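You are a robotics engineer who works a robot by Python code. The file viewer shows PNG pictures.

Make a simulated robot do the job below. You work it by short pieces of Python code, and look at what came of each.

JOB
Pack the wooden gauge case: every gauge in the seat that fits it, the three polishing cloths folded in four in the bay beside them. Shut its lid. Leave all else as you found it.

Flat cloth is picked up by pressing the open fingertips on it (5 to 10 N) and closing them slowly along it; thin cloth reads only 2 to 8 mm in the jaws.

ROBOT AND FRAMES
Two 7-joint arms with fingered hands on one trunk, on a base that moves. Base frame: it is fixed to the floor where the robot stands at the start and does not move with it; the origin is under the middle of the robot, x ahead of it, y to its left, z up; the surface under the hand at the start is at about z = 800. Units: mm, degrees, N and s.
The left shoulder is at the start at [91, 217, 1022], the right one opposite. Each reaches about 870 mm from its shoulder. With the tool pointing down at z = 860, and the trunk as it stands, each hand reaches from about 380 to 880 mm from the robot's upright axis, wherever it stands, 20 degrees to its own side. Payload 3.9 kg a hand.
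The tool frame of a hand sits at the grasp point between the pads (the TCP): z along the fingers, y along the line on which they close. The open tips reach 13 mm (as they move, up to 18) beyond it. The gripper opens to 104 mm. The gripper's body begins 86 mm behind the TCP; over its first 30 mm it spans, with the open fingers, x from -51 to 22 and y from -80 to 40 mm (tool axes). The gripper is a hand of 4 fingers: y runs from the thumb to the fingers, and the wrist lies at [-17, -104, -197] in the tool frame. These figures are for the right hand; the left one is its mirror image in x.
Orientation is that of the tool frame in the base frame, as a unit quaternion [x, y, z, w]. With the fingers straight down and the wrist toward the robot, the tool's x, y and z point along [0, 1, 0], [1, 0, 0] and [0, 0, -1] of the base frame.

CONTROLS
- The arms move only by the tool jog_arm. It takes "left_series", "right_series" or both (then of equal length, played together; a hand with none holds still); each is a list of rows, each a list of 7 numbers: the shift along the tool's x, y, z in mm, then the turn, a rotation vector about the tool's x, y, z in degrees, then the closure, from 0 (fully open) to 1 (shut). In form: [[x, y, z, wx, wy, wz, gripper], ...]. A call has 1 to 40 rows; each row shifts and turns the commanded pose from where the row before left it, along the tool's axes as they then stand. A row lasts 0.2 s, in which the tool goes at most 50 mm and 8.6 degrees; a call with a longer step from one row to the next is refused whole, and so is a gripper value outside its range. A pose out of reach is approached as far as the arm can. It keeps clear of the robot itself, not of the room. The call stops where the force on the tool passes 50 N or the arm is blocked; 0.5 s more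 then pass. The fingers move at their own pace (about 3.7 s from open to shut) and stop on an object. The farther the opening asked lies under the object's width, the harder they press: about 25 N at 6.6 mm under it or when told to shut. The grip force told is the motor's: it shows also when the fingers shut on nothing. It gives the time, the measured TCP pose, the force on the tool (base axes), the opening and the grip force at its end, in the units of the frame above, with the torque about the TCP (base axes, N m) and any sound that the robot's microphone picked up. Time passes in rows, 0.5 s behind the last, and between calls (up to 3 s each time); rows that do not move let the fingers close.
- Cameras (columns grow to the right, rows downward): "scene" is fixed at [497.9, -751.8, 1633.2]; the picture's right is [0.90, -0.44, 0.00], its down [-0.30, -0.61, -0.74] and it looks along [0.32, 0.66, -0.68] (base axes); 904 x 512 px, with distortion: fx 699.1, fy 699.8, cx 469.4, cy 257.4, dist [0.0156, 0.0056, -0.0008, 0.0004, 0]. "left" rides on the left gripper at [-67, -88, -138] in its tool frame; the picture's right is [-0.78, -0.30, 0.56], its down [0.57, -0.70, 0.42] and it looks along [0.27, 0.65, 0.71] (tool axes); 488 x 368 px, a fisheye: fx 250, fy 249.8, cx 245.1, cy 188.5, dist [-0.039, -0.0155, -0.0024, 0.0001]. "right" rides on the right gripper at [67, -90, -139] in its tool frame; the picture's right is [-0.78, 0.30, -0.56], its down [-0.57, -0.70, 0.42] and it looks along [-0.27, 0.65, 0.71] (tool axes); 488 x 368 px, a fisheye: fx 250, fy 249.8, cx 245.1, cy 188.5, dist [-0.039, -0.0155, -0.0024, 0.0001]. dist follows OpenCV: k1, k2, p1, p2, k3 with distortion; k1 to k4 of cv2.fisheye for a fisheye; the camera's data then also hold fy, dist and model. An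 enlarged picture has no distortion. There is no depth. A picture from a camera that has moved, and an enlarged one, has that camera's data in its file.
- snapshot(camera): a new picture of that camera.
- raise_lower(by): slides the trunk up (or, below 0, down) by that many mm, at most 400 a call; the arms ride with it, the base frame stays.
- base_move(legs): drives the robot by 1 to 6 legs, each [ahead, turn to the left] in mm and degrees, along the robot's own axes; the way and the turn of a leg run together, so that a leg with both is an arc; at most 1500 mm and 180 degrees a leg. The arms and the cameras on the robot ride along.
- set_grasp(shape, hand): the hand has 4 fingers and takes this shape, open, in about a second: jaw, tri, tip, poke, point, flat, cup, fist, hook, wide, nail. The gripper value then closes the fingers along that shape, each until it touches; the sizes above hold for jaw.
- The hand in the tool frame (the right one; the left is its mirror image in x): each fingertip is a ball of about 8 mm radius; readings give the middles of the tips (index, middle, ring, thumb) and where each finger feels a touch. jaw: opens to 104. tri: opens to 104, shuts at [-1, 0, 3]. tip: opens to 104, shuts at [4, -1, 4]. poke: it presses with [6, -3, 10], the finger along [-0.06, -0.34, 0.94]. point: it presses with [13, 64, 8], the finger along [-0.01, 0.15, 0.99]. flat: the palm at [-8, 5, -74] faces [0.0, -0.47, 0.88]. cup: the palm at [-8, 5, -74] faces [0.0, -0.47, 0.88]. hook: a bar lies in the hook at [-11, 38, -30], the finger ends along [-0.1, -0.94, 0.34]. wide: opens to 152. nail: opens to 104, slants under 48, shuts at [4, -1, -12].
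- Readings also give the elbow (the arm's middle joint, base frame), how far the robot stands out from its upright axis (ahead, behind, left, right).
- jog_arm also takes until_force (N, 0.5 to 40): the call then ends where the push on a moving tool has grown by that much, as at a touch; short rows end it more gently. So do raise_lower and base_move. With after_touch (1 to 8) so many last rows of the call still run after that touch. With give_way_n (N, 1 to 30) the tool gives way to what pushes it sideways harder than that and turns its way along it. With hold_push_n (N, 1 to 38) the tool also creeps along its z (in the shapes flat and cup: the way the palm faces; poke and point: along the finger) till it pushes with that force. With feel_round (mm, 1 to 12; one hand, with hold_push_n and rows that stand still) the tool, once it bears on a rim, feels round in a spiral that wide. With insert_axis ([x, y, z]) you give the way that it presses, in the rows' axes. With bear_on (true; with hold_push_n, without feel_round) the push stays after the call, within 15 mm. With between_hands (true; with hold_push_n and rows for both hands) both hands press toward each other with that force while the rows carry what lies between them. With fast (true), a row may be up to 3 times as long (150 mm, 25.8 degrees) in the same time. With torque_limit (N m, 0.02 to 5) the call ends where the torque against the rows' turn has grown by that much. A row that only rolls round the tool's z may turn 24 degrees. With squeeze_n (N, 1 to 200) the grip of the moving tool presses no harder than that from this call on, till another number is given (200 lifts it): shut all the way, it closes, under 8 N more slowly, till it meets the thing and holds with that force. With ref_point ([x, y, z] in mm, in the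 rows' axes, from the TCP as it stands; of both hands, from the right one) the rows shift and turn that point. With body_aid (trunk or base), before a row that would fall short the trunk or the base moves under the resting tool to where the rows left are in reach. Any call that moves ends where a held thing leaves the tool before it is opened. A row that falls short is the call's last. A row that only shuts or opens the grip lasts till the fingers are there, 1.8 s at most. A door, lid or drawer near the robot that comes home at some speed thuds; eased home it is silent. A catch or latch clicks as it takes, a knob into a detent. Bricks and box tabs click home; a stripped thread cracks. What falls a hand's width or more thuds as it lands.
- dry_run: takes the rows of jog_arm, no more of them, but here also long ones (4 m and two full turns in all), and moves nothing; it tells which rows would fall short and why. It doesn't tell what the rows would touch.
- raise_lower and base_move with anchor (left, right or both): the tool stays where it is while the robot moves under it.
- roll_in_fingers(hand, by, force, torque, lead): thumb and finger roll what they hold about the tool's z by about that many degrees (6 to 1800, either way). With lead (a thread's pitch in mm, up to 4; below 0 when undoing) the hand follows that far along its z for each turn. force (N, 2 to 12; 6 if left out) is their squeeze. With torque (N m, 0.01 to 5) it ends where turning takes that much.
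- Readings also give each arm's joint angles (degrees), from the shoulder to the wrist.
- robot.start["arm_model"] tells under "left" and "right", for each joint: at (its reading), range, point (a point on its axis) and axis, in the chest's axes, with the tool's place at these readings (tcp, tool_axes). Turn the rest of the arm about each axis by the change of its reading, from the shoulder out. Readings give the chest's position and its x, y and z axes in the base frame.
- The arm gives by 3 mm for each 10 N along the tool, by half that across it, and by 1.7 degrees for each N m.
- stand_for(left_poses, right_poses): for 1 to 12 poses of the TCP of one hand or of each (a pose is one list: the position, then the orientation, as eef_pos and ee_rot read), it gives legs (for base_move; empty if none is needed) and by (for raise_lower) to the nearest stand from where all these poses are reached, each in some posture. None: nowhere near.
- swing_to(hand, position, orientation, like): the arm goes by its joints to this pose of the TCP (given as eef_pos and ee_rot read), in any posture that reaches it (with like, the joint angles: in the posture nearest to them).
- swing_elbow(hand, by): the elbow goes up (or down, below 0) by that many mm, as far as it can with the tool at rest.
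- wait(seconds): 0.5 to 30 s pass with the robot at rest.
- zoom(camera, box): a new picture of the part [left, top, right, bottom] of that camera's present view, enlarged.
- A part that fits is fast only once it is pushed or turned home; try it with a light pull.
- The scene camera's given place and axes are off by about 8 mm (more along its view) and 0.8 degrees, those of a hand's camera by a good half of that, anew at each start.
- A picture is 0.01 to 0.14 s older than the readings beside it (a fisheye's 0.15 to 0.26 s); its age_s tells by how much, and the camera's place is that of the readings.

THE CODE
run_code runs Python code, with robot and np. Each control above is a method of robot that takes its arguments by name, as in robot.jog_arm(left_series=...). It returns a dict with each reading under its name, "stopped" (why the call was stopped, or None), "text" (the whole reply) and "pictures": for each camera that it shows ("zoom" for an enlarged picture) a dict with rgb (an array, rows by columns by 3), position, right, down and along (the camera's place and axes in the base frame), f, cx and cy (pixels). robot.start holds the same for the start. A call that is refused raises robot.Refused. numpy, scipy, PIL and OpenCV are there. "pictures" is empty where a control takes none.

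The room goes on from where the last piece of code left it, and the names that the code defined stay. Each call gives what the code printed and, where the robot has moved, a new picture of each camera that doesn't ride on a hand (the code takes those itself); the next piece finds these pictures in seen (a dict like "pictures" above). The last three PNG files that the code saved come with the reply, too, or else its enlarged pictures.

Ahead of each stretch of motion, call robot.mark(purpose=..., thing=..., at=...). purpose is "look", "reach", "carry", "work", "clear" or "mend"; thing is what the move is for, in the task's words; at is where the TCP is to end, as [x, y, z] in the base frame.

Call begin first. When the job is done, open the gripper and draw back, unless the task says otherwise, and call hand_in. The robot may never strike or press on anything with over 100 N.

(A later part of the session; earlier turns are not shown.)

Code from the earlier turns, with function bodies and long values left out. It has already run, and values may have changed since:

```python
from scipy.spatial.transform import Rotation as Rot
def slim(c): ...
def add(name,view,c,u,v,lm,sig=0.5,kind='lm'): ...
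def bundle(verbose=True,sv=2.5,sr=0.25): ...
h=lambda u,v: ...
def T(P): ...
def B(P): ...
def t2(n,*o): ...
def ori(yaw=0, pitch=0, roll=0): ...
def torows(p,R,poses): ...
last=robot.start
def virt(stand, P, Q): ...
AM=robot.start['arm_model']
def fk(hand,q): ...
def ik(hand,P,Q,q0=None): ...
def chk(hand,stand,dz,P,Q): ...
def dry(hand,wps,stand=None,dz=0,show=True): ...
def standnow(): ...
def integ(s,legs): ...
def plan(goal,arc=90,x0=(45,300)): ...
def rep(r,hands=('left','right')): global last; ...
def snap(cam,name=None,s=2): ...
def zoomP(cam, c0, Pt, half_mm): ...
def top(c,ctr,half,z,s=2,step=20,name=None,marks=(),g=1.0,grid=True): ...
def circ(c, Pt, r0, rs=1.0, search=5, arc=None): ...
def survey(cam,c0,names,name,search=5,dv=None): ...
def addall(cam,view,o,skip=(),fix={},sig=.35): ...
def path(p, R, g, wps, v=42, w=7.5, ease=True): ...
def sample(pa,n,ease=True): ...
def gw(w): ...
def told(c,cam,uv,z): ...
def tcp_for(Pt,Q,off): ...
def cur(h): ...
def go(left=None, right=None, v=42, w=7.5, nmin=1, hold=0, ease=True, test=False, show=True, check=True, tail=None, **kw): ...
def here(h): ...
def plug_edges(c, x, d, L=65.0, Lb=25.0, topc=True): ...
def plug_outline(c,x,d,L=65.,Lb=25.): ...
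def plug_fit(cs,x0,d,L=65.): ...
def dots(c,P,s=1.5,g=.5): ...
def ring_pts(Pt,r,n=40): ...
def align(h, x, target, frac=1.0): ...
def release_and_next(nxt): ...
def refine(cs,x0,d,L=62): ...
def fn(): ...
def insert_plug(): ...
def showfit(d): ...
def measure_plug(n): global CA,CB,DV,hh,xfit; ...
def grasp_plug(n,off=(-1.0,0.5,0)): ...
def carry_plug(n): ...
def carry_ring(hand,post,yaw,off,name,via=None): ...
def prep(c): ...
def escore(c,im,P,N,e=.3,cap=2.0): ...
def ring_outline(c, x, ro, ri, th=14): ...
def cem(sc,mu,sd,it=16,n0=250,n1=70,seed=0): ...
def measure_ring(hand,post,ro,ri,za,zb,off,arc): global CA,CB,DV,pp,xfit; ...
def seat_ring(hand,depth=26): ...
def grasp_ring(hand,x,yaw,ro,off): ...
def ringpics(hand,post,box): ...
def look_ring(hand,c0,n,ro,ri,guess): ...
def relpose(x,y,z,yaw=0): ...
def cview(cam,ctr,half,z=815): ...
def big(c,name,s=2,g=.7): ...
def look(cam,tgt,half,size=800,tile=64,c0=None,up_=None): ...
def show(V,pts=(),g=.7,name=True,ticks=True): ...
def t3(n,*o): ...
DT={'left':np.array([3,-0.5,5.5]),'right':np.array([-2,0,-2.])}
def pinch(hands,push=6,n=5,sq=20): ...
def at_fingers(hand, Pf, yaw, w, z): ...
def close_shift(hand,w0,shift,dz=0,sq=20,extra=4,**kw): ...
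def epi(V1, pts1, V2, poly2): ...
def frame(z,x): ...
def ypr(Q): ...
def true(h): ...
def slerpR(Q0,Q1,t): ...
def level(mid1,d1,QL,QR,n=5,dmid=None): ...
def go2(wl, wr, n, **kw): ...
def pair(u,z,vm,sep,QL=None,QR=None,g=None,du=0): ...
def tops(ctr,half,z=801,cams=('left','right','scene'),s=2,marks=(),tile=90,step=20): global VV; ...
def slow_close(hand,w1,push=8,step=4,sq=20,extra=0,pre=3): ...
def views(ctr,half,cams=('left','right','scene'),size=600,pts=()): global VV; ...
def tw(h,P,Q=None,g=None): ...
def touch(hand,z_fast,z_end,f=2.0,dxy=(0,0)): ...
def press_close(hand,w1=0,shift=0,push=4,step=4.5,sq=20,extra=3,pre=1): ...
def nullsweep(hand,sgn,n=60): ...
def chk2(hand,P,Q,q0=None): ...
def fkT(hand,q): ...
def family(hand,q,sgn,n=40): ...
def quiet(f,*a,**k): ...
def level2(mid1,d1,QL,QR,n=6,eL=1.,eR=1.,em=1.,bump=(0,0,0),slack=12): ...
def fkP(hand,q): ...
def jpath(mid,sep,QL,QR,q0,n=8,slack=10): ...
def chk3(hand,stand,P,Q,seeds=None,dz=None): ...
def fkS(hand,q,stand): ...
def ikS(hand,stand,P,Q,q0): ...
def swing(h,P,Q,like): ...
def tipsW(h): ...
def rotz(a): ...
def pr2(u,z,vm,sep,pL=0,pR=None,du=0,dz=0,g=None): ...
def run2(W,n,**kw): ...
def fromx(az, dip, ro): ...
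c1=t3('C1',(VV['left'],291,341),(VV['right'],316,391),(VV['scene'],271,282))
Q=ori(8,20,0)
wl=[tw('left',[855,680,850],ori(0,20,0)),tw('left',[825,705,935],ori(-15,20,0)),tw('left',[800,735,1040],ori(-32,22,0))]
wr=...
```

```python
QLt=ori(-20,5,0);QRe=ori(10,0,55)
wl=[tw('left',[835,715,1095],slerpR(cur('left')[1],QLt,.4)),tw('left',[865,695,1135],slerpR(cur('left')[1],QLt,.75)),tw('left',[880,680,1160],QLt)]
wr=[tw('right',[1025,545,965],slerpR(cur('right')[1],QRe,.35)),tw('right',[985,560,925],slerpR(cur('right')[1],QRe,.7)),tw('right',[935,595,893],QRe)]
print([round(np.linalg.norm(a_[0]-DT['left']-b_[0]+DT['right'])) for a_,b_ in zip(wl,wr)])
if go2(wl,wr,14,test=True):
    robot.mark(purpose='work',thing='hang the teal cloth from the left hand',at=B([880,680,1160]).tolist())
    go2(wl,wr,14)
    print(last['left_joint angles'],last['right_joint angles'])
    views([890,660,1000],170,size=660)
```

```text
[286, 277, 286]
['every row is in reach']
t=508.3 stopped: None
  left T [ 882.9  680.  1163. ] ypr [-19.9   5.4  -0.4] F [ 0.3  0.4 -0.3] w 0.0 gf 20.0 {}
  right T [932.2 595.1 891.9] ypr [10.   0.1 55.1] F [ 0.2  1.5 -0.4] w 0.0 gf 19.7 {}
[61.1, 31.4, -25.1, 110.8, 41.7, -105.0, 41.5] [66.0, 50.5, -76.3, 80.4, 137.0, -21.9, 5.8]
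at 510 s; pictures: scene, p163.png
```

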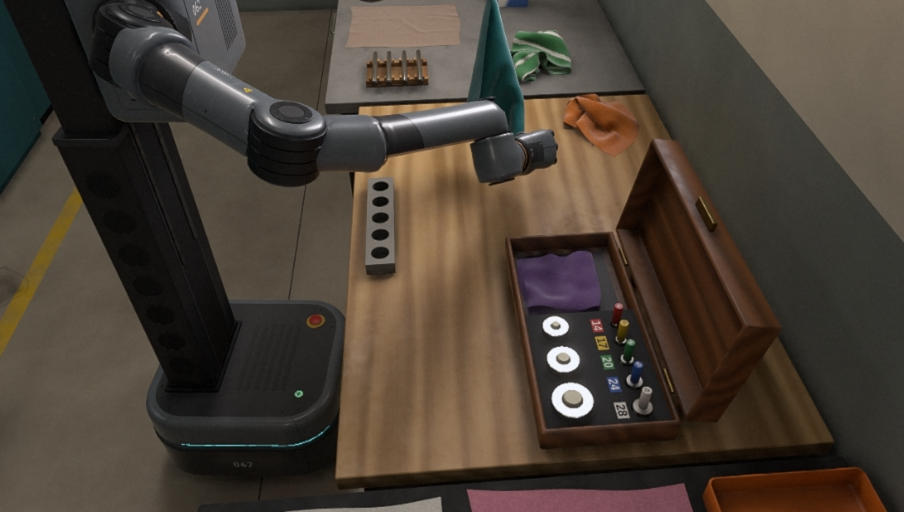

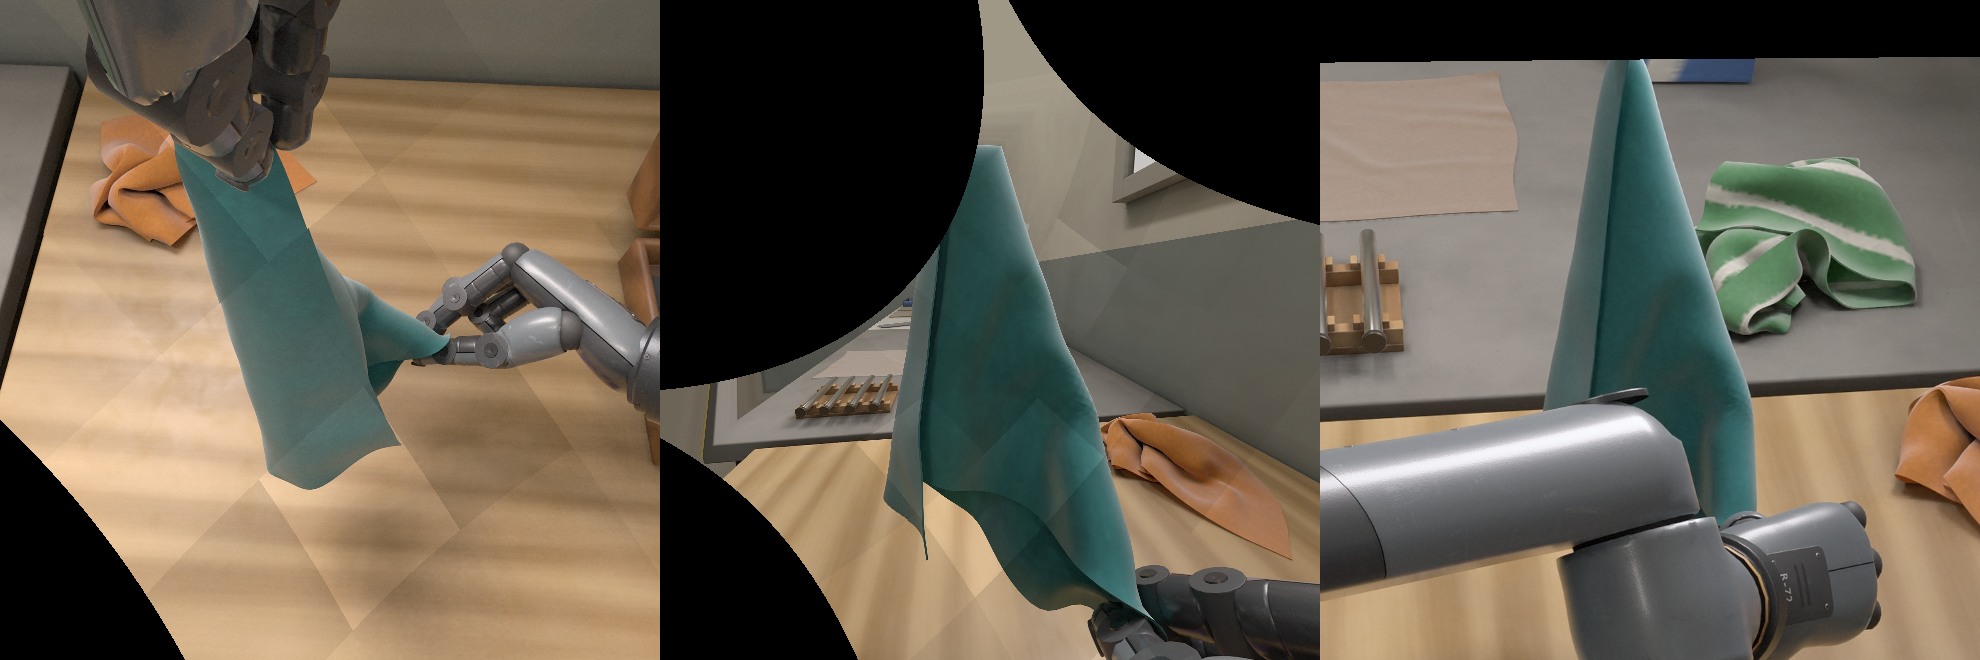

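```python
c4=t3('C4',(VV['left'],400,443),(VV['right'],267,559))
robot.mark(purpose='reach',thing='adjacent corner of the hanging teal cloth',at=B(c4).tolist())
go(right=[(None,None,gw(24))],nmin=5)
go(right=[tw('right',[925,545,905],None,gw(34)),tw('right',[865,545,955],ori(0,0,62),gw(36))],v=20)
views([860,660,960],110,size=660)
```

```text
C4 [856.3 615.6 913.5] [1.2 1.2]
t=512.1 stopped: None
  right T [932.5 595.  892. ] ypr [10.1  0.2 55.1] F [ 0.3  1.4 -0.4] w 22.9 gf 0.0 {'right_mean force': [0.72, 1.22, -0.44]}
t=514.2 stopped: None
  right T [861.6 545.2 953.9] ypr [ 0.1  0.  62.2] F [-0.3  1.5 -0.3] w 35.1 gf 0.0 {}
at 515 s; pictures: scene, p164.png
```

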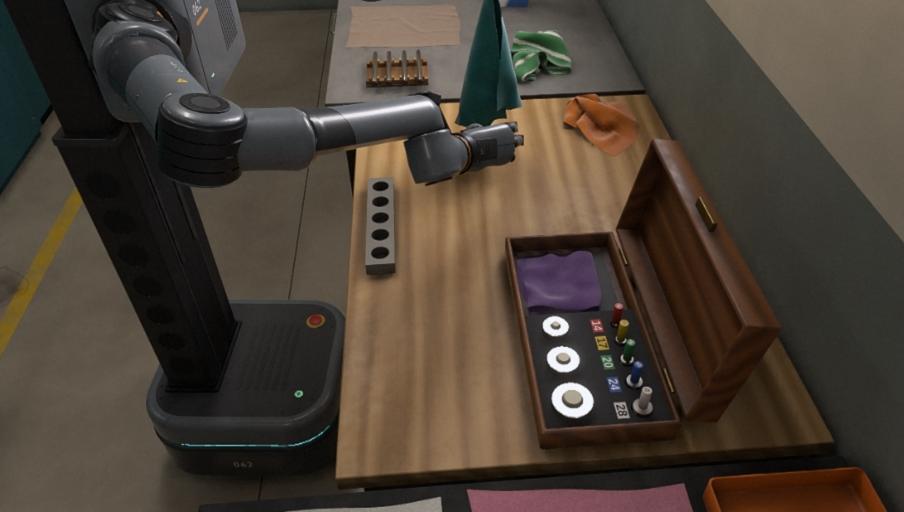

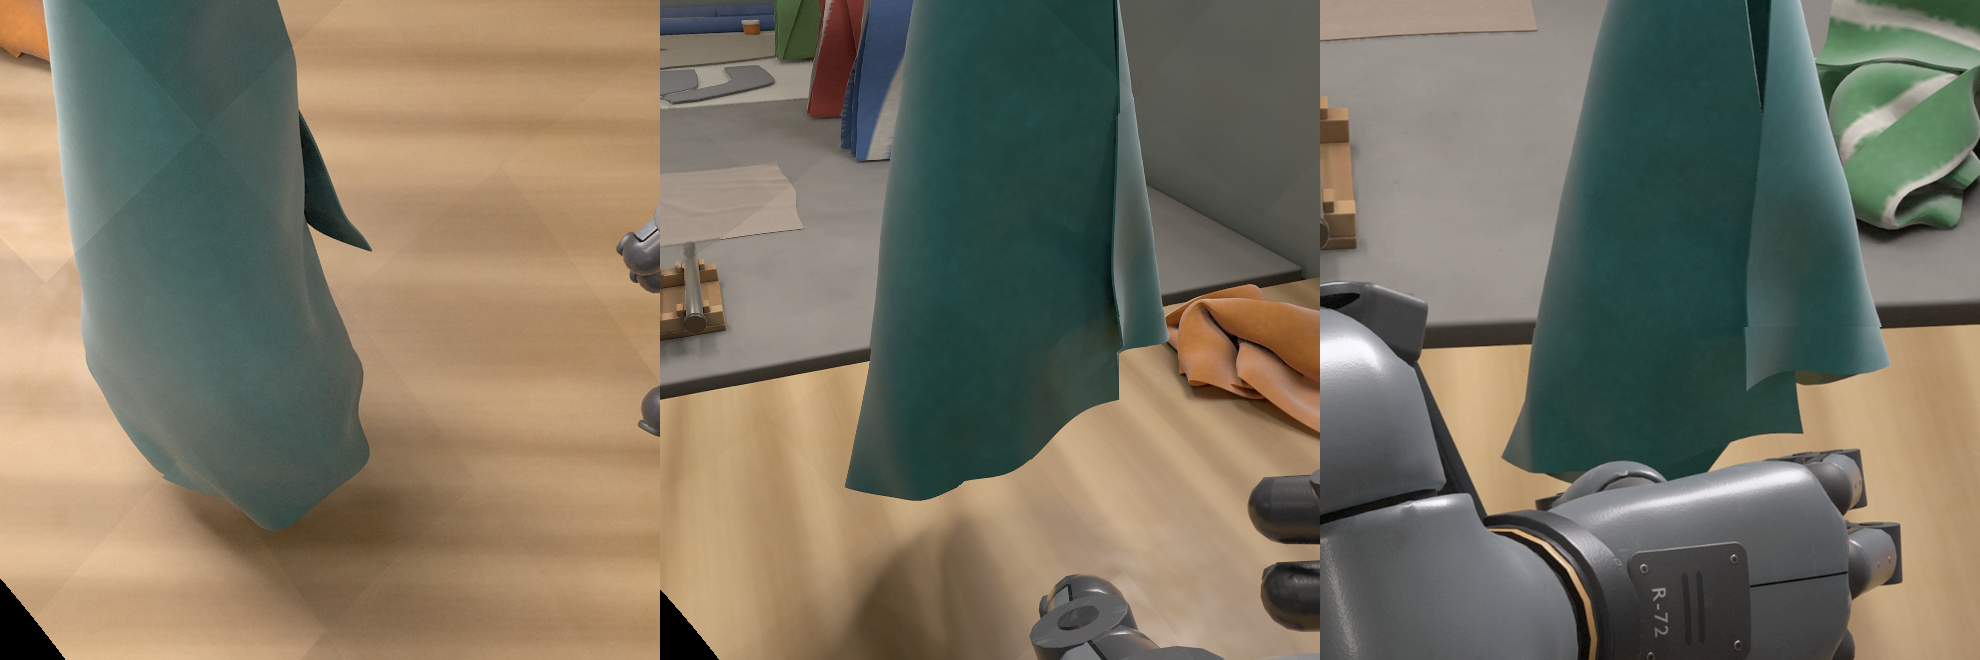

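```python
views([885,650,945],75,size=660)
```

```text
at 518 s; pictures: p165.png
```

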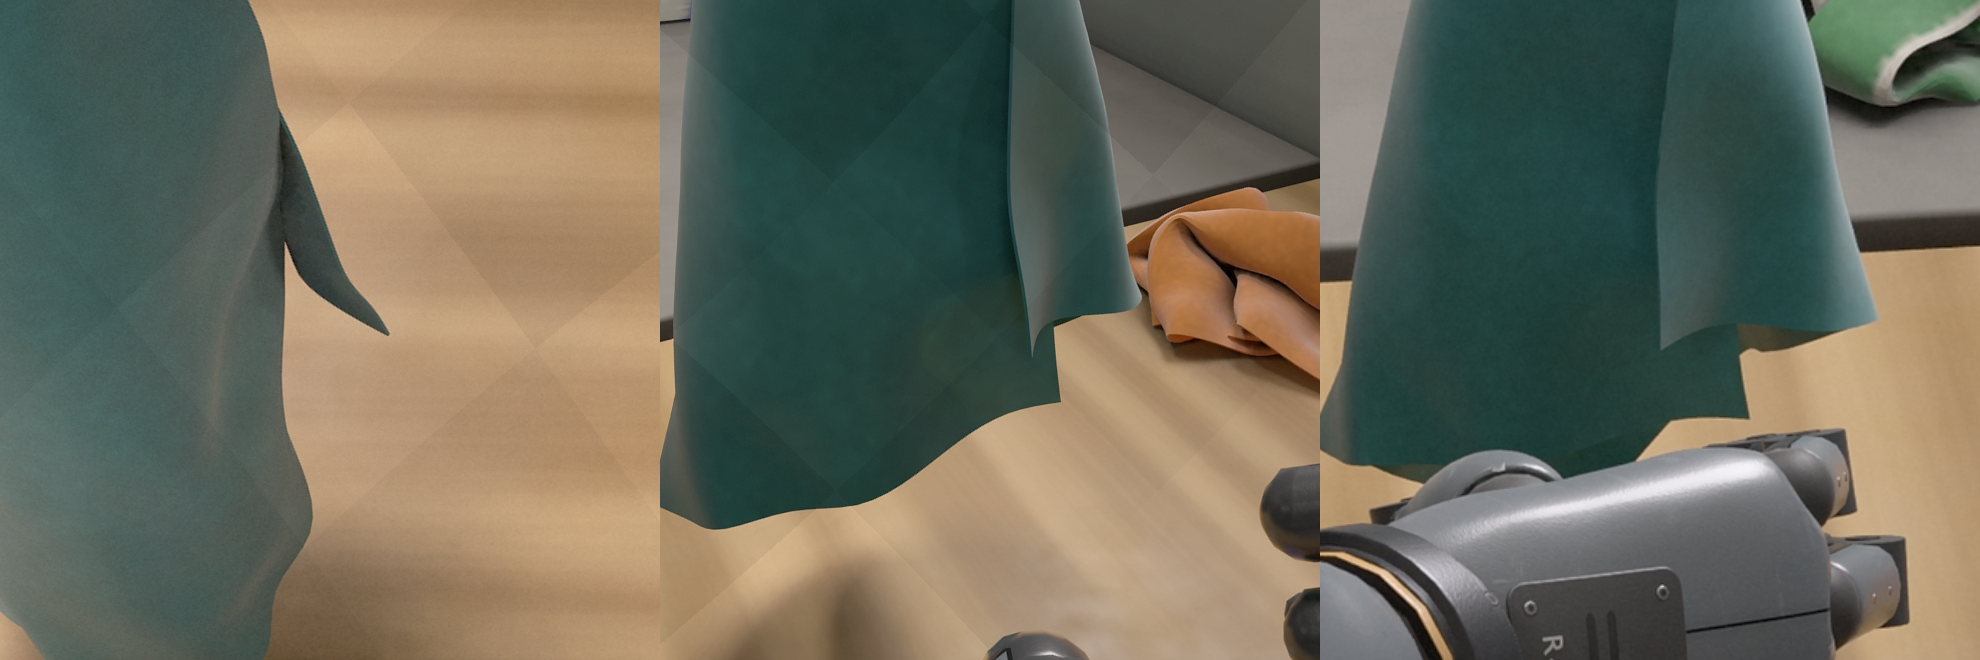

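```python
c2=t3('C2',(VV['left'],388,334),(VV['right'],372,357),(VV['scene'],341,350))
c4=t3('C4',(VV['right'],400,402),(VV['scene'],429,418))
print('C4 hem');epi(VV['right'],[(350,412),(300,440),(250,477),(200,502),(130,513),(60,528)],VV['scene'],[(429,418),(352,421),(300,440),(240,455),(140,462),(60,466),(0,462)])
print('C4 edge');epi(VV['right'],[(397,365),(394,328)],VV['scene'],[(429,418),(421,360),(417,322),(414,280)])
print('C2 hem');epi(VV['right'],[(385,328),(420,315),(460,313),(480,303)],VV['scene'],[(341,350),(375,332),(420,323),(480,331),(530,328),(557,320)])
print('C2 edge');epi(VV['right'],[(362,280),(351,200),(351,100)],VV['scene'],[(341,350),(337,220),(340,150),(356,0)])
print(true('left'))
```

```text
C2 [885.7 636.1 946. ] [2.1 2.2 1.5]
C4 [908.5 656.  914.8] [1.2 1.2]
C4 hem
(350, 412) [890.1 649.2 920.8] [0. 0.] [352.1 421. ]
(300, 440) [878.1 652.1 914.7] [0. 0.] [298.5 440.4]
(250, 477) [859.4 639.5 919.5] [0. 0.] [223.3 456.2]
(200, 502) [844.  630.6 925. ] [0. 0.] [159.5 460.6]
(130, 513) [832.3 642.9 917.4] [0. 0.] [103.6 463.8]
(60, 528) [817.8 647.3 915.6] [0. 0.] [ 38.7 464.6]
C4 edge
(397, 365) [907.9 657.2 924.2] [0. 0.] [424.5 385.3]
(394, 328) [906.7 657.2 935.3] [0. 0.] [419.4 344.6]
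C2 hem
(385, 328) [892.1 637.4 950.1] [0. 0.] [367.5 336. ]
(420, 315) [896.8 631.  955.5] [0. 0.] [392.2 328.6]
(460, 313) [894.1 612.7 966.3] [0. 0.] [391.2 328.8]
(480, 303) [899.8 614.1 966.4] [0. 0.] [415.7 323.9]
C2 edge
(362, 280) [885.5 636.4 964.4] [0. 0.] [339. 285.]
(351, 200) [885.8 642.  980.3] [0. 0.] [337.4 211.1]
(351, 100) [ 887.4  645.3 1000.5] [0. 0.] [342.7 124.3]
[ 879.9  680.7 1160.3]
at 518 s; pictures: none, as the robot has not moved
```

```python
L_=[tw('left',[895,665,1185],ori(-105,0,0))]
QRg=ori(2,0,86);Pg=np.array([876,650,954.])
R_=[tw('right',Pg+[0,-80,-2],QRg,gw(32))]
if go(left=L_,right=R_+[tw('right',Pg,QRg)],v=20,w=5,test=True):
    go(left=L_,right=R_,v=20,w=5)
    print(last['left_joint angles'],last['right_joint angles'],T(last['right_elbow']))
    views([878,645,960],75,size=660)
```

```text
18 rows: ['every row is in reach']
t=521.7 stopped: None
  left T [ 897.3  664.8 1188.1] ypr [-104.7   -0.     0. ] F [-0.1  0.3  0.4] w 0.0 gf 20.0 {}
  right T [872.8 569.8 951.4] ypr [ 1.9  0.1 85.9] F [-0.1  1.9 -0.1] w 32.6 gf 0.1 {}
[83.2, 32.1, -26.5, 66.4, 98.1, -105.3, -43.1] [29.1, 51.3, -36.3, 95.7, 140.2, -25.9, 4.8] [ 461.2  232.5 1023.9]
at 522 s; pictures: scene, p166.png
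```

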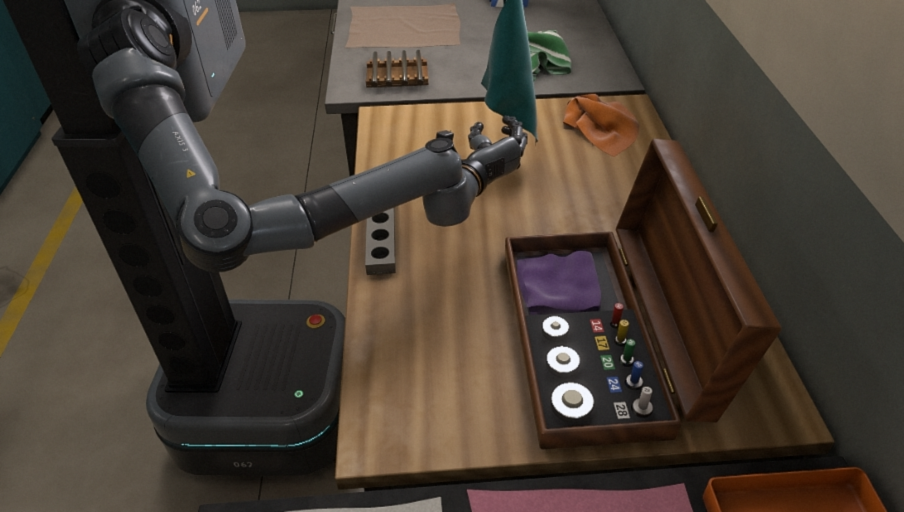

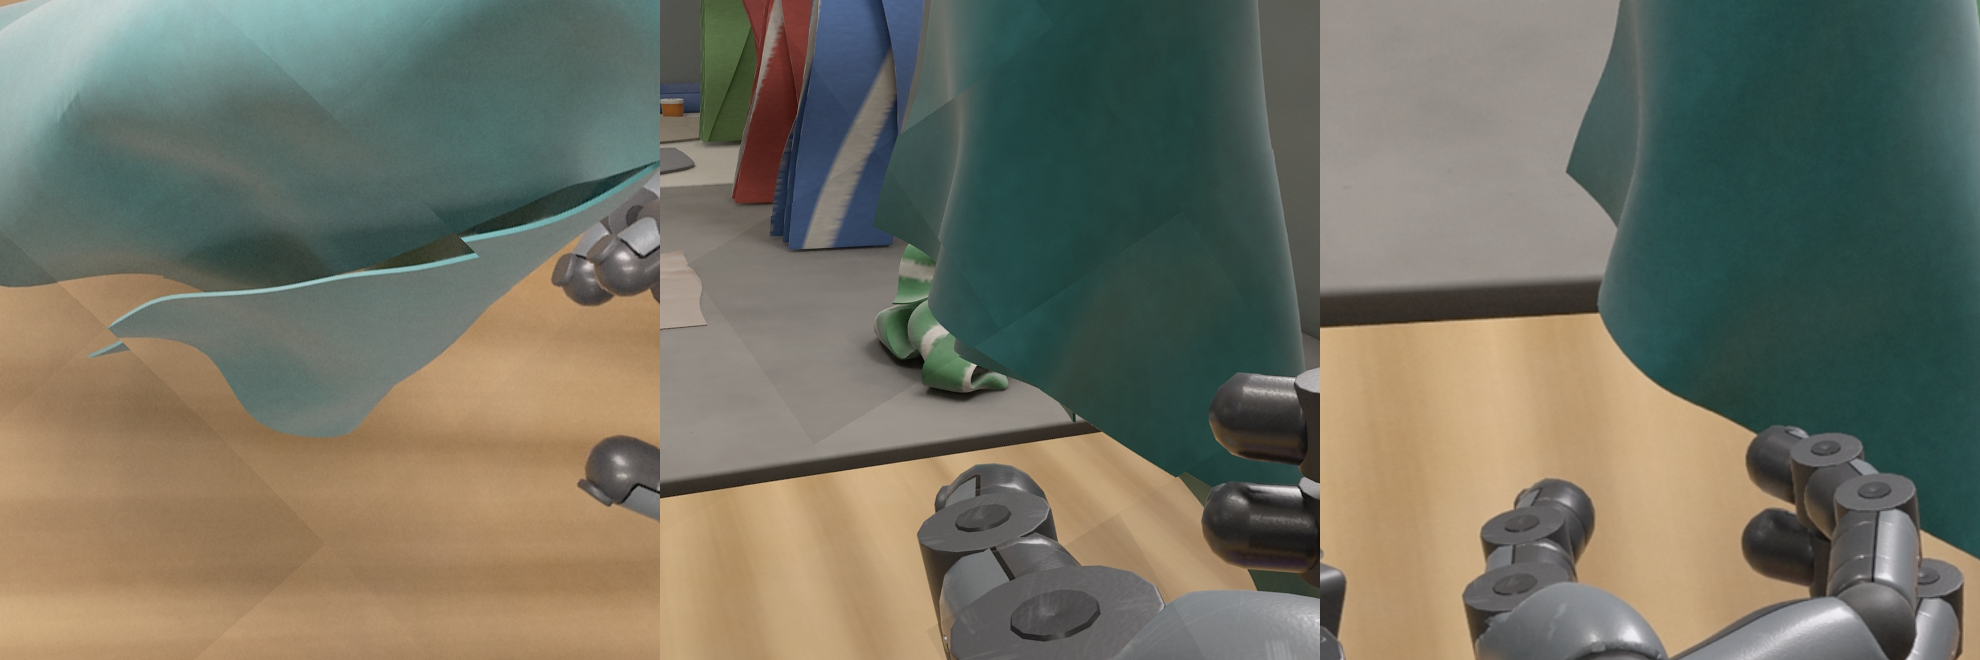

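```python
views([890,660,965],110,size=660)
```

```text
at 526 s; pictures: p167.png
```

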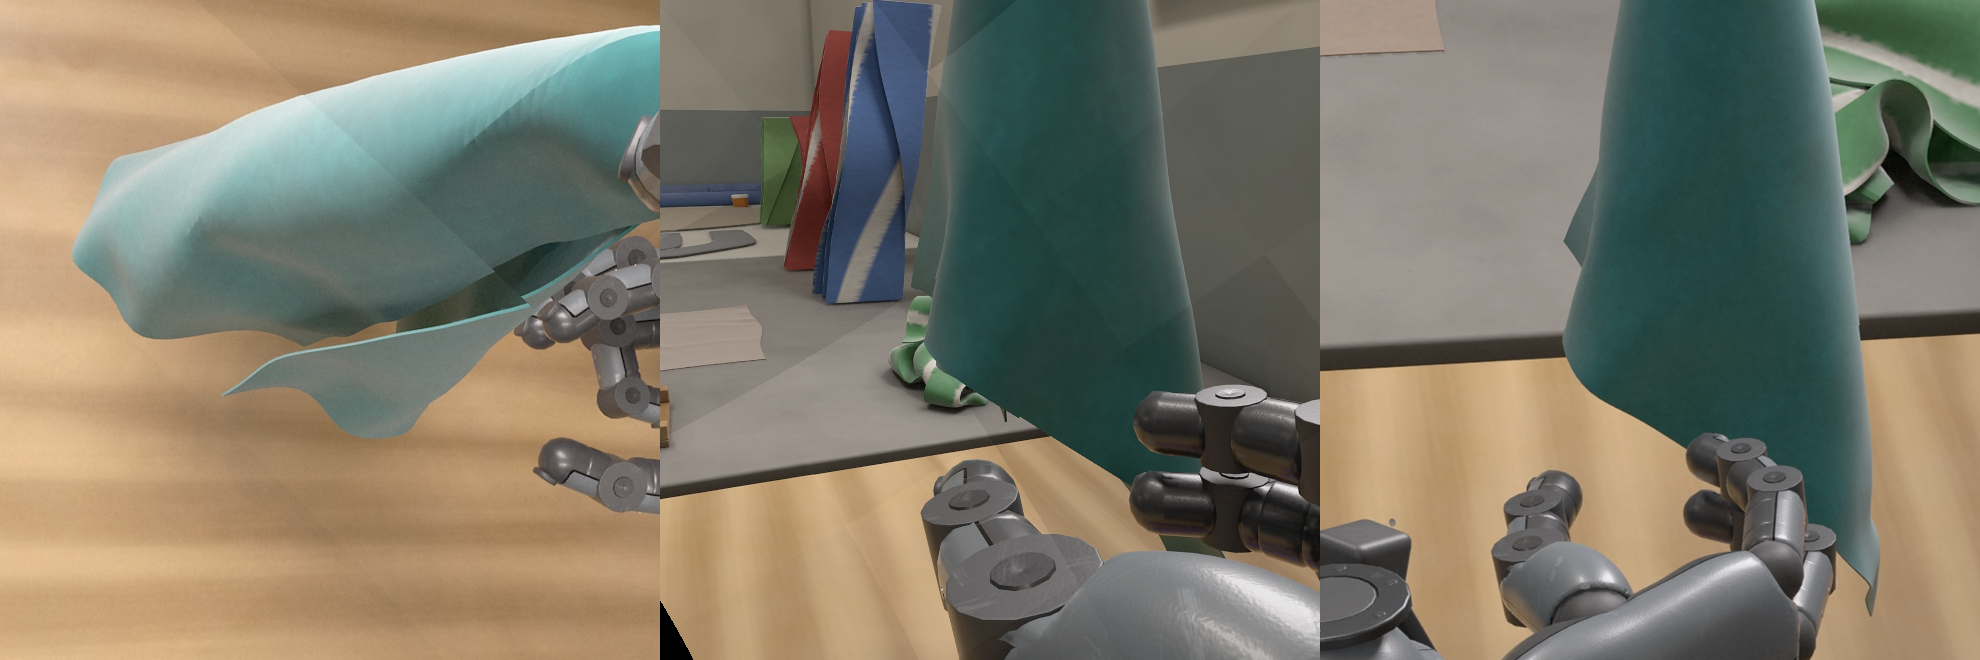

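```python
c4=t3('C4',(VV['left'],305,346),(VV['right'],345,421))
c2=t3('C2',(VV['left'],222,395),(VV['right'],252,287),(VV['scene'],244,241))
print('C2 hem');epi(VV['right'],[(268,347),(300,378),(345,405),(400,440),(460,480)],VV['scene'],[(244,345),(255,378),(290,407),(370,445),(450,500),(520,553),(550,590)])
views(c4+[0,0,10],55,size=660)
```

```text
C4 [890.7 657.4 932.4] [3.7 3.7]
C2 [869.1 698.4 976.1] [1.9 6.1 4.6]
C2 hem
(268, 347) [860.6 635.4 969. ] [0.1 0.1] [249.4 361.1]
(300, 378) [867.3 627.2 961.3] [0.1 0.1] [272.9 392.8]
(345, 405) [880.6 625.3 951.7] [0. 0.] [314.2 418.5]
(400, 440) [901.8 630.6 935.2] [0. 0.] [375.9 449.1]
(460, 480) [922.4 627.1 919. ] [0. 0.] [438.6 492.1]
at 530 s; pictures: p168.png
```

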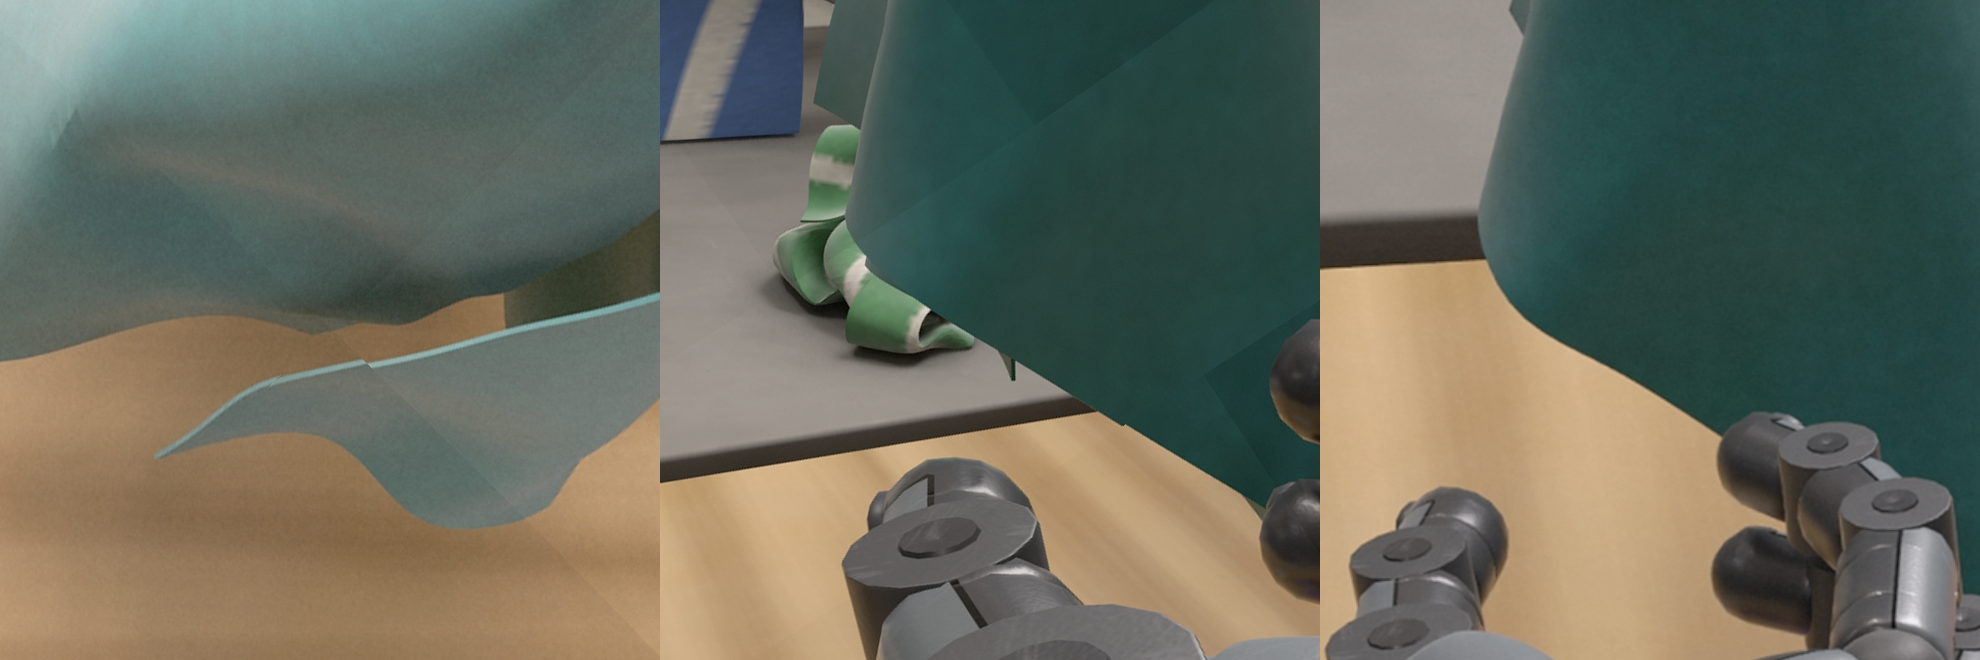

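```python
st=standnow()
for o_ in [(-150,-20,15),(-160,-30,15),(-170,-35,20),(-150,-30,25),(-140,-20,10)]:
    q=last['left_joint angles'];print(o_,'z',T(ori(*o_)[:,2]),'y',T(ori(*o_)[:,1]))
    for P_ in ([860,755,1075],[1000,755,911],[850,756,824],[815,756,845]):
        q,e,m,_=ikS('left',st,P_,ori(*o_),q);print('    ',P_,np.round(q).astype(int),'e%.0f m%.0f'%(e,m))
```

```text
(-150, -20, 15) z [ 0.4 -0.1 -0.9] y [-0.8 -0.5 -0.3]
     [860, 755, 1075] [ 91  65 -70  97 123 -85 -98] e0 m30
     [1000, 755, 911] [  81   31  -70   42  108  -85 -126] e0 m30
     [850, 756, 824] [  62   55  -71   99   97  -68 -102] e0 m45
     [815, 756, 845] [ 63  61 -71 109  97 -67 -96] e0 m35
(-160, -30, 15) z [ 0.5 -0.1 -0.8] y [-0.8 -0.3 -0.5]
     [860, 755, 1075] [  96   67  -76  105  118  -81 -105] e0 m34
     [1000, 755, 911] [  80   38  -74   60  102  -79 -128] e0 m36
     [850, 756, 824] [  65   58  -77  105   88  -65 -104] e0 m39
     [815, 756, 845] [ 66  63 -77 115  88 -65 -99] e0 m29
(-170, -35, 20) z [ 0.6 -0.2 -0.8] y [-0.8 -0.1 -0.6]
     [860, 755, 1075] [  91   71  -70  109  114  -80 -118] e0 m35
     [1000, 755, 911] [  75   43  -68   68   97  -77 -139] e0 m33
     [850, 756, 824] [  62   61  -76  109   85  -61 -117] e0 m35
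     [815, 756, 845] [  61   66  -75  119   84  -62 -112] e0 m25
(-150, -30, 25) z [ 0.6 -0.1 -0.8] y [-0.8 -0.4 -0.5]
     [860, 755, 1075] [  85   72  -64  111  112  -76 -100] e0 m33
     [1000, 755, 911] [  72   44  -65   70   98  -73 -122] e0 m42
     [850, 756, 824] [  56   61  -70  110   83  -58 -101] e0 m34
     [815, 756, 845] [ 52  65 -65 120  80 -61 -96] e0 m24
(-140, -20, 10) z [ 0.4  0.1 -0.9] y [-0.7 -0.6 -0.3]
     [860, 755, 1075] [ 94  63 -74  96 122 -85 -86] e0 m30
     [1000, 755, 911] [  83   28  -72   38  107  -85 -115] e0 m30
     [850, 756, 824] [ 65  54 -74  97  96 -68 -88] e0 m47
     [815, 756, 845] [ 65  60 -74 108  96 -67 -82] e0 m36
at 530 s; pictures: none, as the robot has not moved
```

```python
L_=[tw('left',[893,670,1175],ori(-50,0,0)),tw('left',[890,675,1165],ori(8,0,0))]
QRg=ori(-25,0,68)
R_=[tw('right',[850,555,975],QRg,gw(34))]
if go(left=L_,right=R_,v=20,w=5,test=True):
    go(left=L_,right=R_,v=20,w=5)
    print(last['left_joint angles'],last['right_joint angles'],T(last['right_elbow']))
```

```text
23 rows: ['every row is in reach']
t=537.9 stopped: None
  left T [ 893.2  675.1 1168.5] ypr [ 8.3 -0.3  0.1] F [0.1 0.4 0.2] w 0.0 gf 19.9 {}
  right T [846.9 554.9 974.2] ypr [-24.9  -0.1  68.6] F [-0.7  1.9  0.5] w 33.3 gf 0.0 {}
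[81.7, 43.7, -49.4, 103.2, 56.9, -106.9, 77.5] [91.2, 74.1, -108.4, 125.9, 162.8, 35.3, 15.8] [ 509.4  215.7 1256. ]
at 538 s; pictures: scene
```

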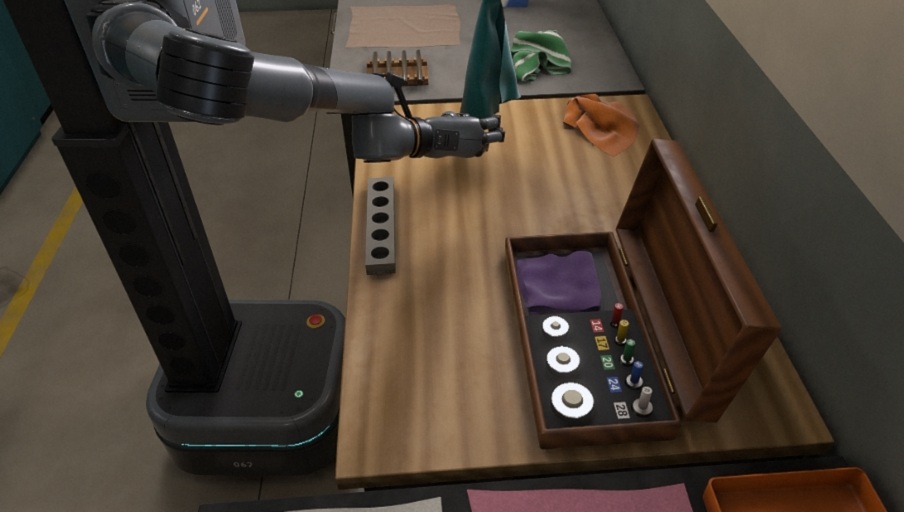

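```python
views([890,650,965],100,size=660)
```

```text
at 540 s; pictures: p169.png
```

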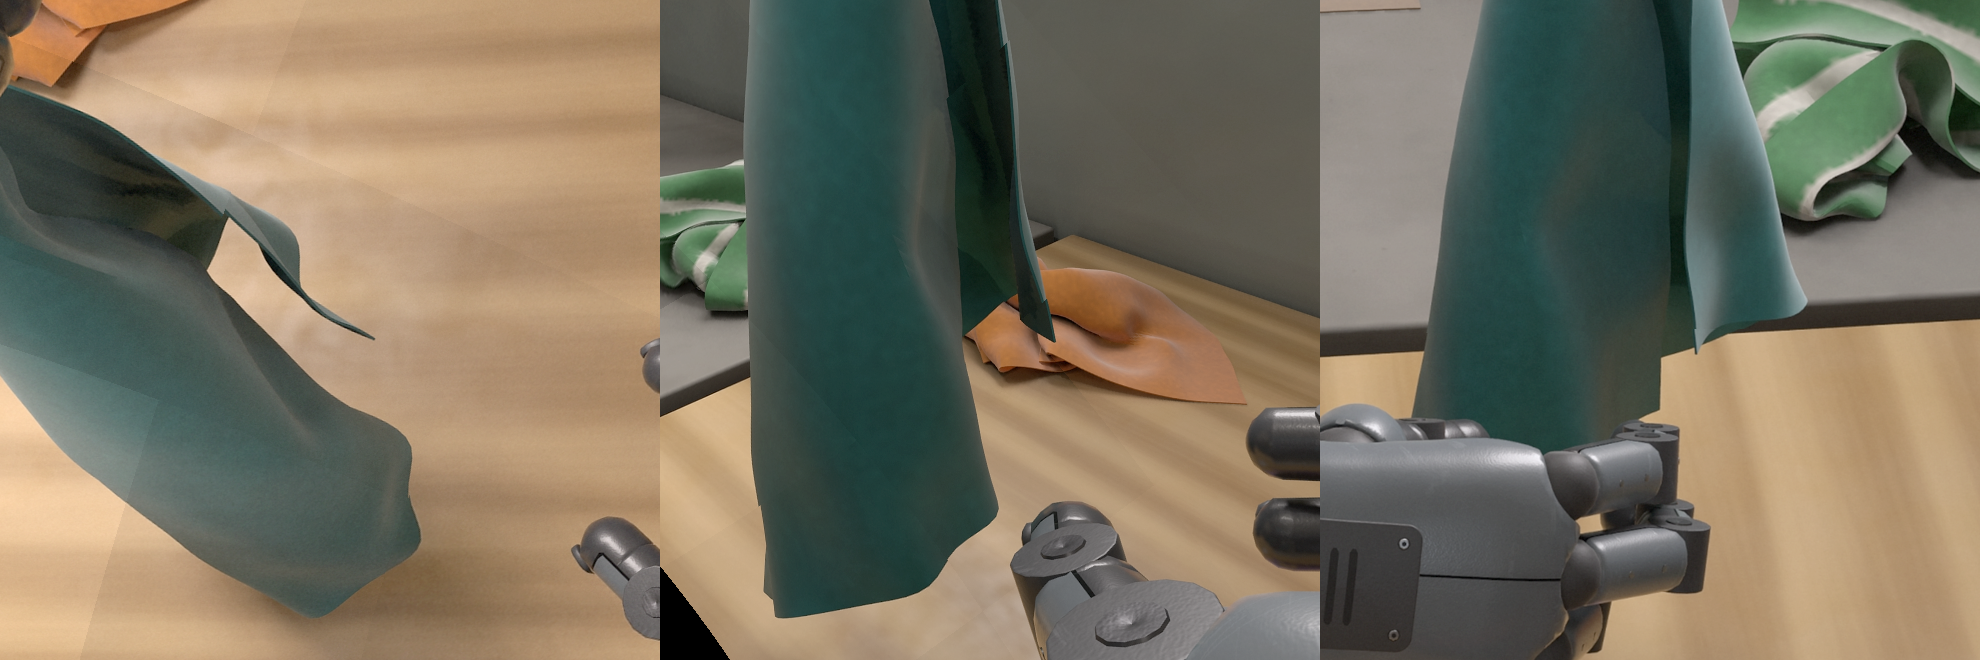

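```python
views([905,640,965],55,size=660)
st=standnow();qn=np.array(last['right_joint angles'])
for P_,Q_ in (([880,570,985],ori(-20,0,68)),([870,540,1000],ori(-15,0,45))):
  for seed in ([30,25,-45,100,45,-20,70],[70,40,-70,100,70,-30,60]):
    q1,e,m,_=ikS('right',st,P_,Q_,seed);print(q1,e,m)
    for t in np.linspace(0,1,7):
        a_=fkS('right',qn+(q1-qn)*t,st);print('   ',a_[0],ypr(a_[1]),a_[2],a_[3])
```

```text
[ 11.6  29.  -23.5 118.   30.  -40.3  80.4] 0.00026505615832345217 25.968118592285037
    [845.9 557.8 974.5] [-24.8  -0.1  68.6] [ 509.6  218.6 1256.5] [ 671.9  429.9 1030.9]
    [803.2 670.5 987.3] [-2.3  0.5 76. ] [ 534.2  228.3 1205.3] [ 690.6  480.1 1017.6]
    [ 757.9  742.2 1007.9] [14.   3.7 80.1] [ 542.6  239.3 1145. ] [ 703.3  526.  1018.5]
    [ 741.   772.8 1028.9] [21.4  7.7 80. ] [ 532.9  252.5 1081.4] [ 714.1  551.2 1032.6]
    [ 766.4  762.3 1040.5] [18.   9.6 77.3] [ 505.2  268.8 1020.4] [ 724.7  543.2 1049.6]
    [ 825.   699.3 1029.9] [ 3.7  7.2 73.7] [461.2 289.3 967.5] [ 729.2  499.3 1055.6]
    [878. 570. 983.] [-20.   0.  68.] [404.3 314.8 927.3] [ 715.4  428.6 1041.1]
[ 11.6  29.  -23.5 118.   30.  -40.3  80.4] 0.00026502971493713127 25.968114099180752
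    [845.9 557.8 974.5] [-24.8  -0.1  68.6] [ 509.6  218.6 1256.5] [ 671.9  429.9 1030.9]
    [803.2 670.5 987.3] [-2.3  0.5 76. ] [ 534.2  228.3 1205.3] [ 690.6  480.1 1017.6]
    [ 757.9  742.2 1007.9] [14.   3.7 80.1] [ 542.6  239.3 1145. ] [ 703.3  526.  1018.5]
    [ 741.   772.8 1028.9] [21.4  7.7 80. ] [ 532.9  252.5 1081.4] [ 714.1  551.2 1032.6]
    [ 766.4  762.3 1040.5] [18.   9.6 77.3] [ 505.2  268.8 1020.4] [ 724.7  543.2 1049.6]
    [ 825.   699.3 1029.9] [ 3.7  7.2 73.7] [461.2 289.3 967.5] [ 729.2  499.4 1055.6]
    [878. 570. 983.] [-20.   0.  68.] [404.3 314.8 927.3] [ 715.4  428.6 1041.1]
[ 21.7  36.9 -21.8 121.4  37.  -64.4  72.3] 0.0005343150784053039 22.583390137652913
    [845.9 557.8 974.5] [-24.8  -0.1  68.6] [ 509.6  218.6 1256.5] [ 671.9  429.9 1030.9]
    [796.6 671.8 993.9] [ 0.5  0.6 74.1] [ 530.8  226.3 1214. ] [ 693.5  477.3 1030.7]
    [ 745.8  736.6 1011.5] [19.4  3.4 73.7] [ 540.4  234.4 1164.6] [ 709.6  518.8 1044.4]
    [ 727.9  758.3 1022.4] [28.9  5.8 67.8] [ 536.9  243.3 1111.6] [ 722.5  540.4 1070.3]
    [ 755.9  741.1 1026.5] [26.3  6.4 59.4] [ 520.   253.5 1058.7] [ 733.1  531.5 1099.9]
    [ 816.4  673.  1021.4] [11.2  4.6 51.7] [ 490.   265.9 1009.3] [ 737.8  489.5 1121.3]
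    [868. 540. 998.] [-15.  -0.  45.] [448.3 281.2 966.7] [ 728.1  421.3 1125.1]
[ 21.7  36.9 -21.8 121.4  37.  -64.4  72.3] 0.0005343083182345541 22.58338541880937
    [845.9 557.8 974.5] [-24.8  -0.1  68.6] [ 509.6  218.6 1256.5] [ 671.9  429.9 1030.9]
    [796.6 671.8 993.9] [ 0.5  0.6 74.1] [ 530.8  226.3 1214. ] [ 693.5  477.3 1030.7]
    [ 745.8  736.6 1011.5] [19.4  3.4 73.7] [ 540.4  234.4 1164.6] [ 709.6  518.8 1044.4]
    [ 727.9  758.3 1022.4] [28.9  5.8 67.8] [ 536.9  243.3 1111.6] [ 722.5  540.4 1070.3]
    [ 755.9  741.1 1026.5] [26.3  6.4 59.4] [ 520.   253.5 1058.7] [ 733.1  531.5 1099.9]
    [ 816.4  673.  1021.4] [11.2  4.6 51.7] [ 490.   265.9 1009.3] [ 737.8  489.5 1121.3]
    [868. 540. 998.] [-15.  -0.  45.] [448.3 281.2 966.7] [ 728.1  421.3 1125.1]
at 543 s; pictures: p170.png
```

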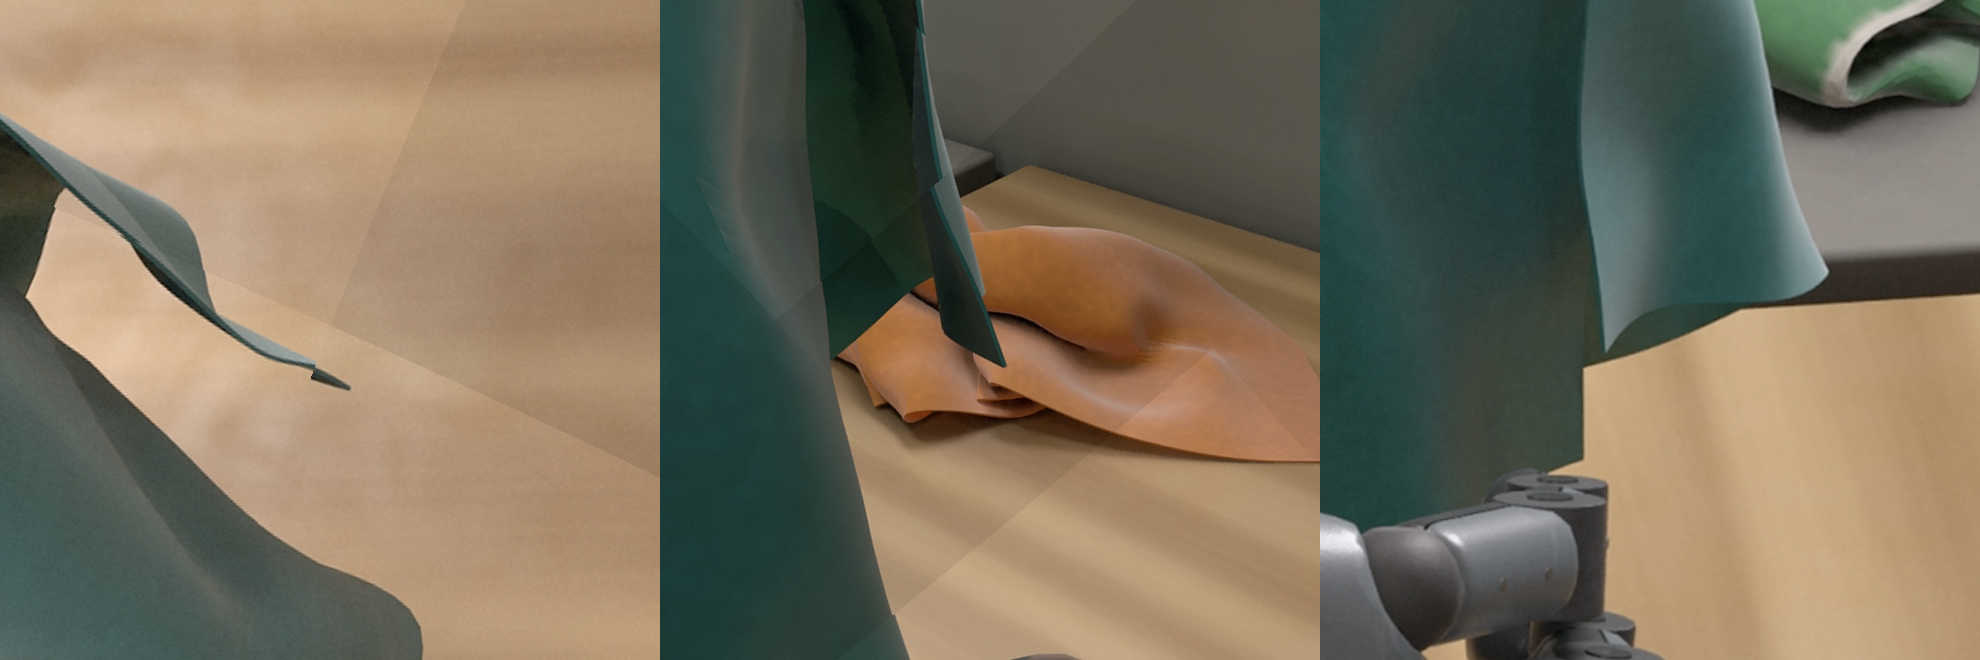

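```python
c2=t3('C2',(VV['left'],350,389),(VV['right'],345,366),(VV['scene'],287,352))
print('edge');epi(VV['right'],[(320,300),(295,240),(272,180),(262,100)],VV['scene'],[(287,352),(275,270),(263,170),(262,100),(265,0)])
print('hem');epi(VV['left'],[(230,320),(205,270),(195,235)],VV['scene'],[(287,352),(320,315),(350,304),(430,302),(480,293),(508,272)])
def selfmotion(h,down=True,steps=40):
    q=np.array(last[h+'_joint angles'],float);rg=np.array(AM[h]['range'])
    def f(q):
        p,R,pts,_=fk(h,q);return p,R,pts[3]
    p0,R0,_=f(q);prev=None
    for i in range(steps):
        J=np.zeros((6,7));E=np.zeros(7);p,R,el=f(q)
        for k in range(7):
            d=np.zeros(7);d[k]=.05;p1,R1,e1=f(q+d);J[:,k]=np.r_[p1-p,5*Rot.from_matrix(R1@R.T).as_rotvec(degrees=True)]/.05;E[k]=(e1[2]-el[2])/.05
        n=np.linalg.svd(J)[2][-1]
        n=n*(-np.sign(E@n) if down else np.sign(E@n)) if prev is None else n*np.sign(n@prev);prev=n
        q=q+8*n+np.linalg.pinv(J)@np.r_[p0-p,5*Rot.from_matrix(R0@R.T).as_rotvec(degrees=True)]
        if i%4==0: print('  ',np.round(q).astype(int),round(el[2]+last['chest position'][2]),'' if np.all((q>rg[:,0])&(q<rg[:,1])) else 'LIMIT')
selfmotion('right',steps=30)
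```

```text
C2 [897.  634.4 963.9] [3.1 3.3 0.5]
edge
(320, 300) [895.6 634.2 976.3] [0. 0.] [278.2 291.6]
(295, 240) [894.9 638.6 985.7] [0. 0.] [270.1 229.2]
(272, 180) [894.3 642.6 994.8] [0. 0.] [263.  169.6]
(262, 100) [ 894.4  644.4 1007.3] [0. 0.] [262.1  97.6]
hem
(230, 320) [909.2 658.  958.6] [0. 0.] [339.2 308. ]
(205, 270) [919.4 663.1 955.9] [0. 0.] [394.5 302.9]
(195, 235) [926.4 665.2 954.4] [0. 0.] [433.4 301.4]
   [  87   75 -104  126  165   34   12] 1257 LIMIT
   [ 70  78 -84 124 174  29  -4] 1215 LIMIT
   [ 54  77 -66 122 184  26 -21] 1176 LIMIT
   [ 39  73 -50 119 197  23 -40] 1134 LIMIT
   [ 27  67 -37 116 210  23 -62] 1089 LIMIT
   [ 17  57 -26 114 222  25 -85] 1038 LIMIT
   [   9   42  -15  112  229   32 -108] 977 LIMIT
   [   3   22   -5  112  230   42 -128] 919 LIMIT
at 543 s; pictures: none, as the robot has not moved
```

```python
QRg=ori(-20,8,62);zt_=T(QRg[:,2]);yt_=T(QRg[:,1]);print(zt_,yt_)
Pc=np.array([902,650,976.]);Pg=Pc-4*zt_+5*yt_
tp=[Pg+T(QRg@np.array(t,float)) for t in ([0,-20,3],[0,-31,-18],[9,21,4],[-11,21,4])];print(tp)
views([895,645,970],55,size=660,pts=[Pc]+tp)
W=[tw('right',Pg-55*zt_,QRg,gw(25)),tw('right',Pg,QRg)]
go(right=W,v=15,test=True)
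```

```text
[ 0.4  0.8 -0.5] [ 0.9 -0.3  0.1]
[array([887.7, 654.3, 974.4]), array([869.8, 641. , 982.6]), array([926.6, 645.5, 987.5]), array([925.7, 635.9, 970. ])]
9 rows: ['right hand would fall short: row 7, 8, 9 (row 7: joint 5 at its end (1 is at the shoulder); short by 3.0 mm and 0.0 degrees; another posture of the arm reaches the last pose; with body_aid the robot looks for a place from which the rows are in reach)']
at 547 s; pictures: scene, p171.png
```

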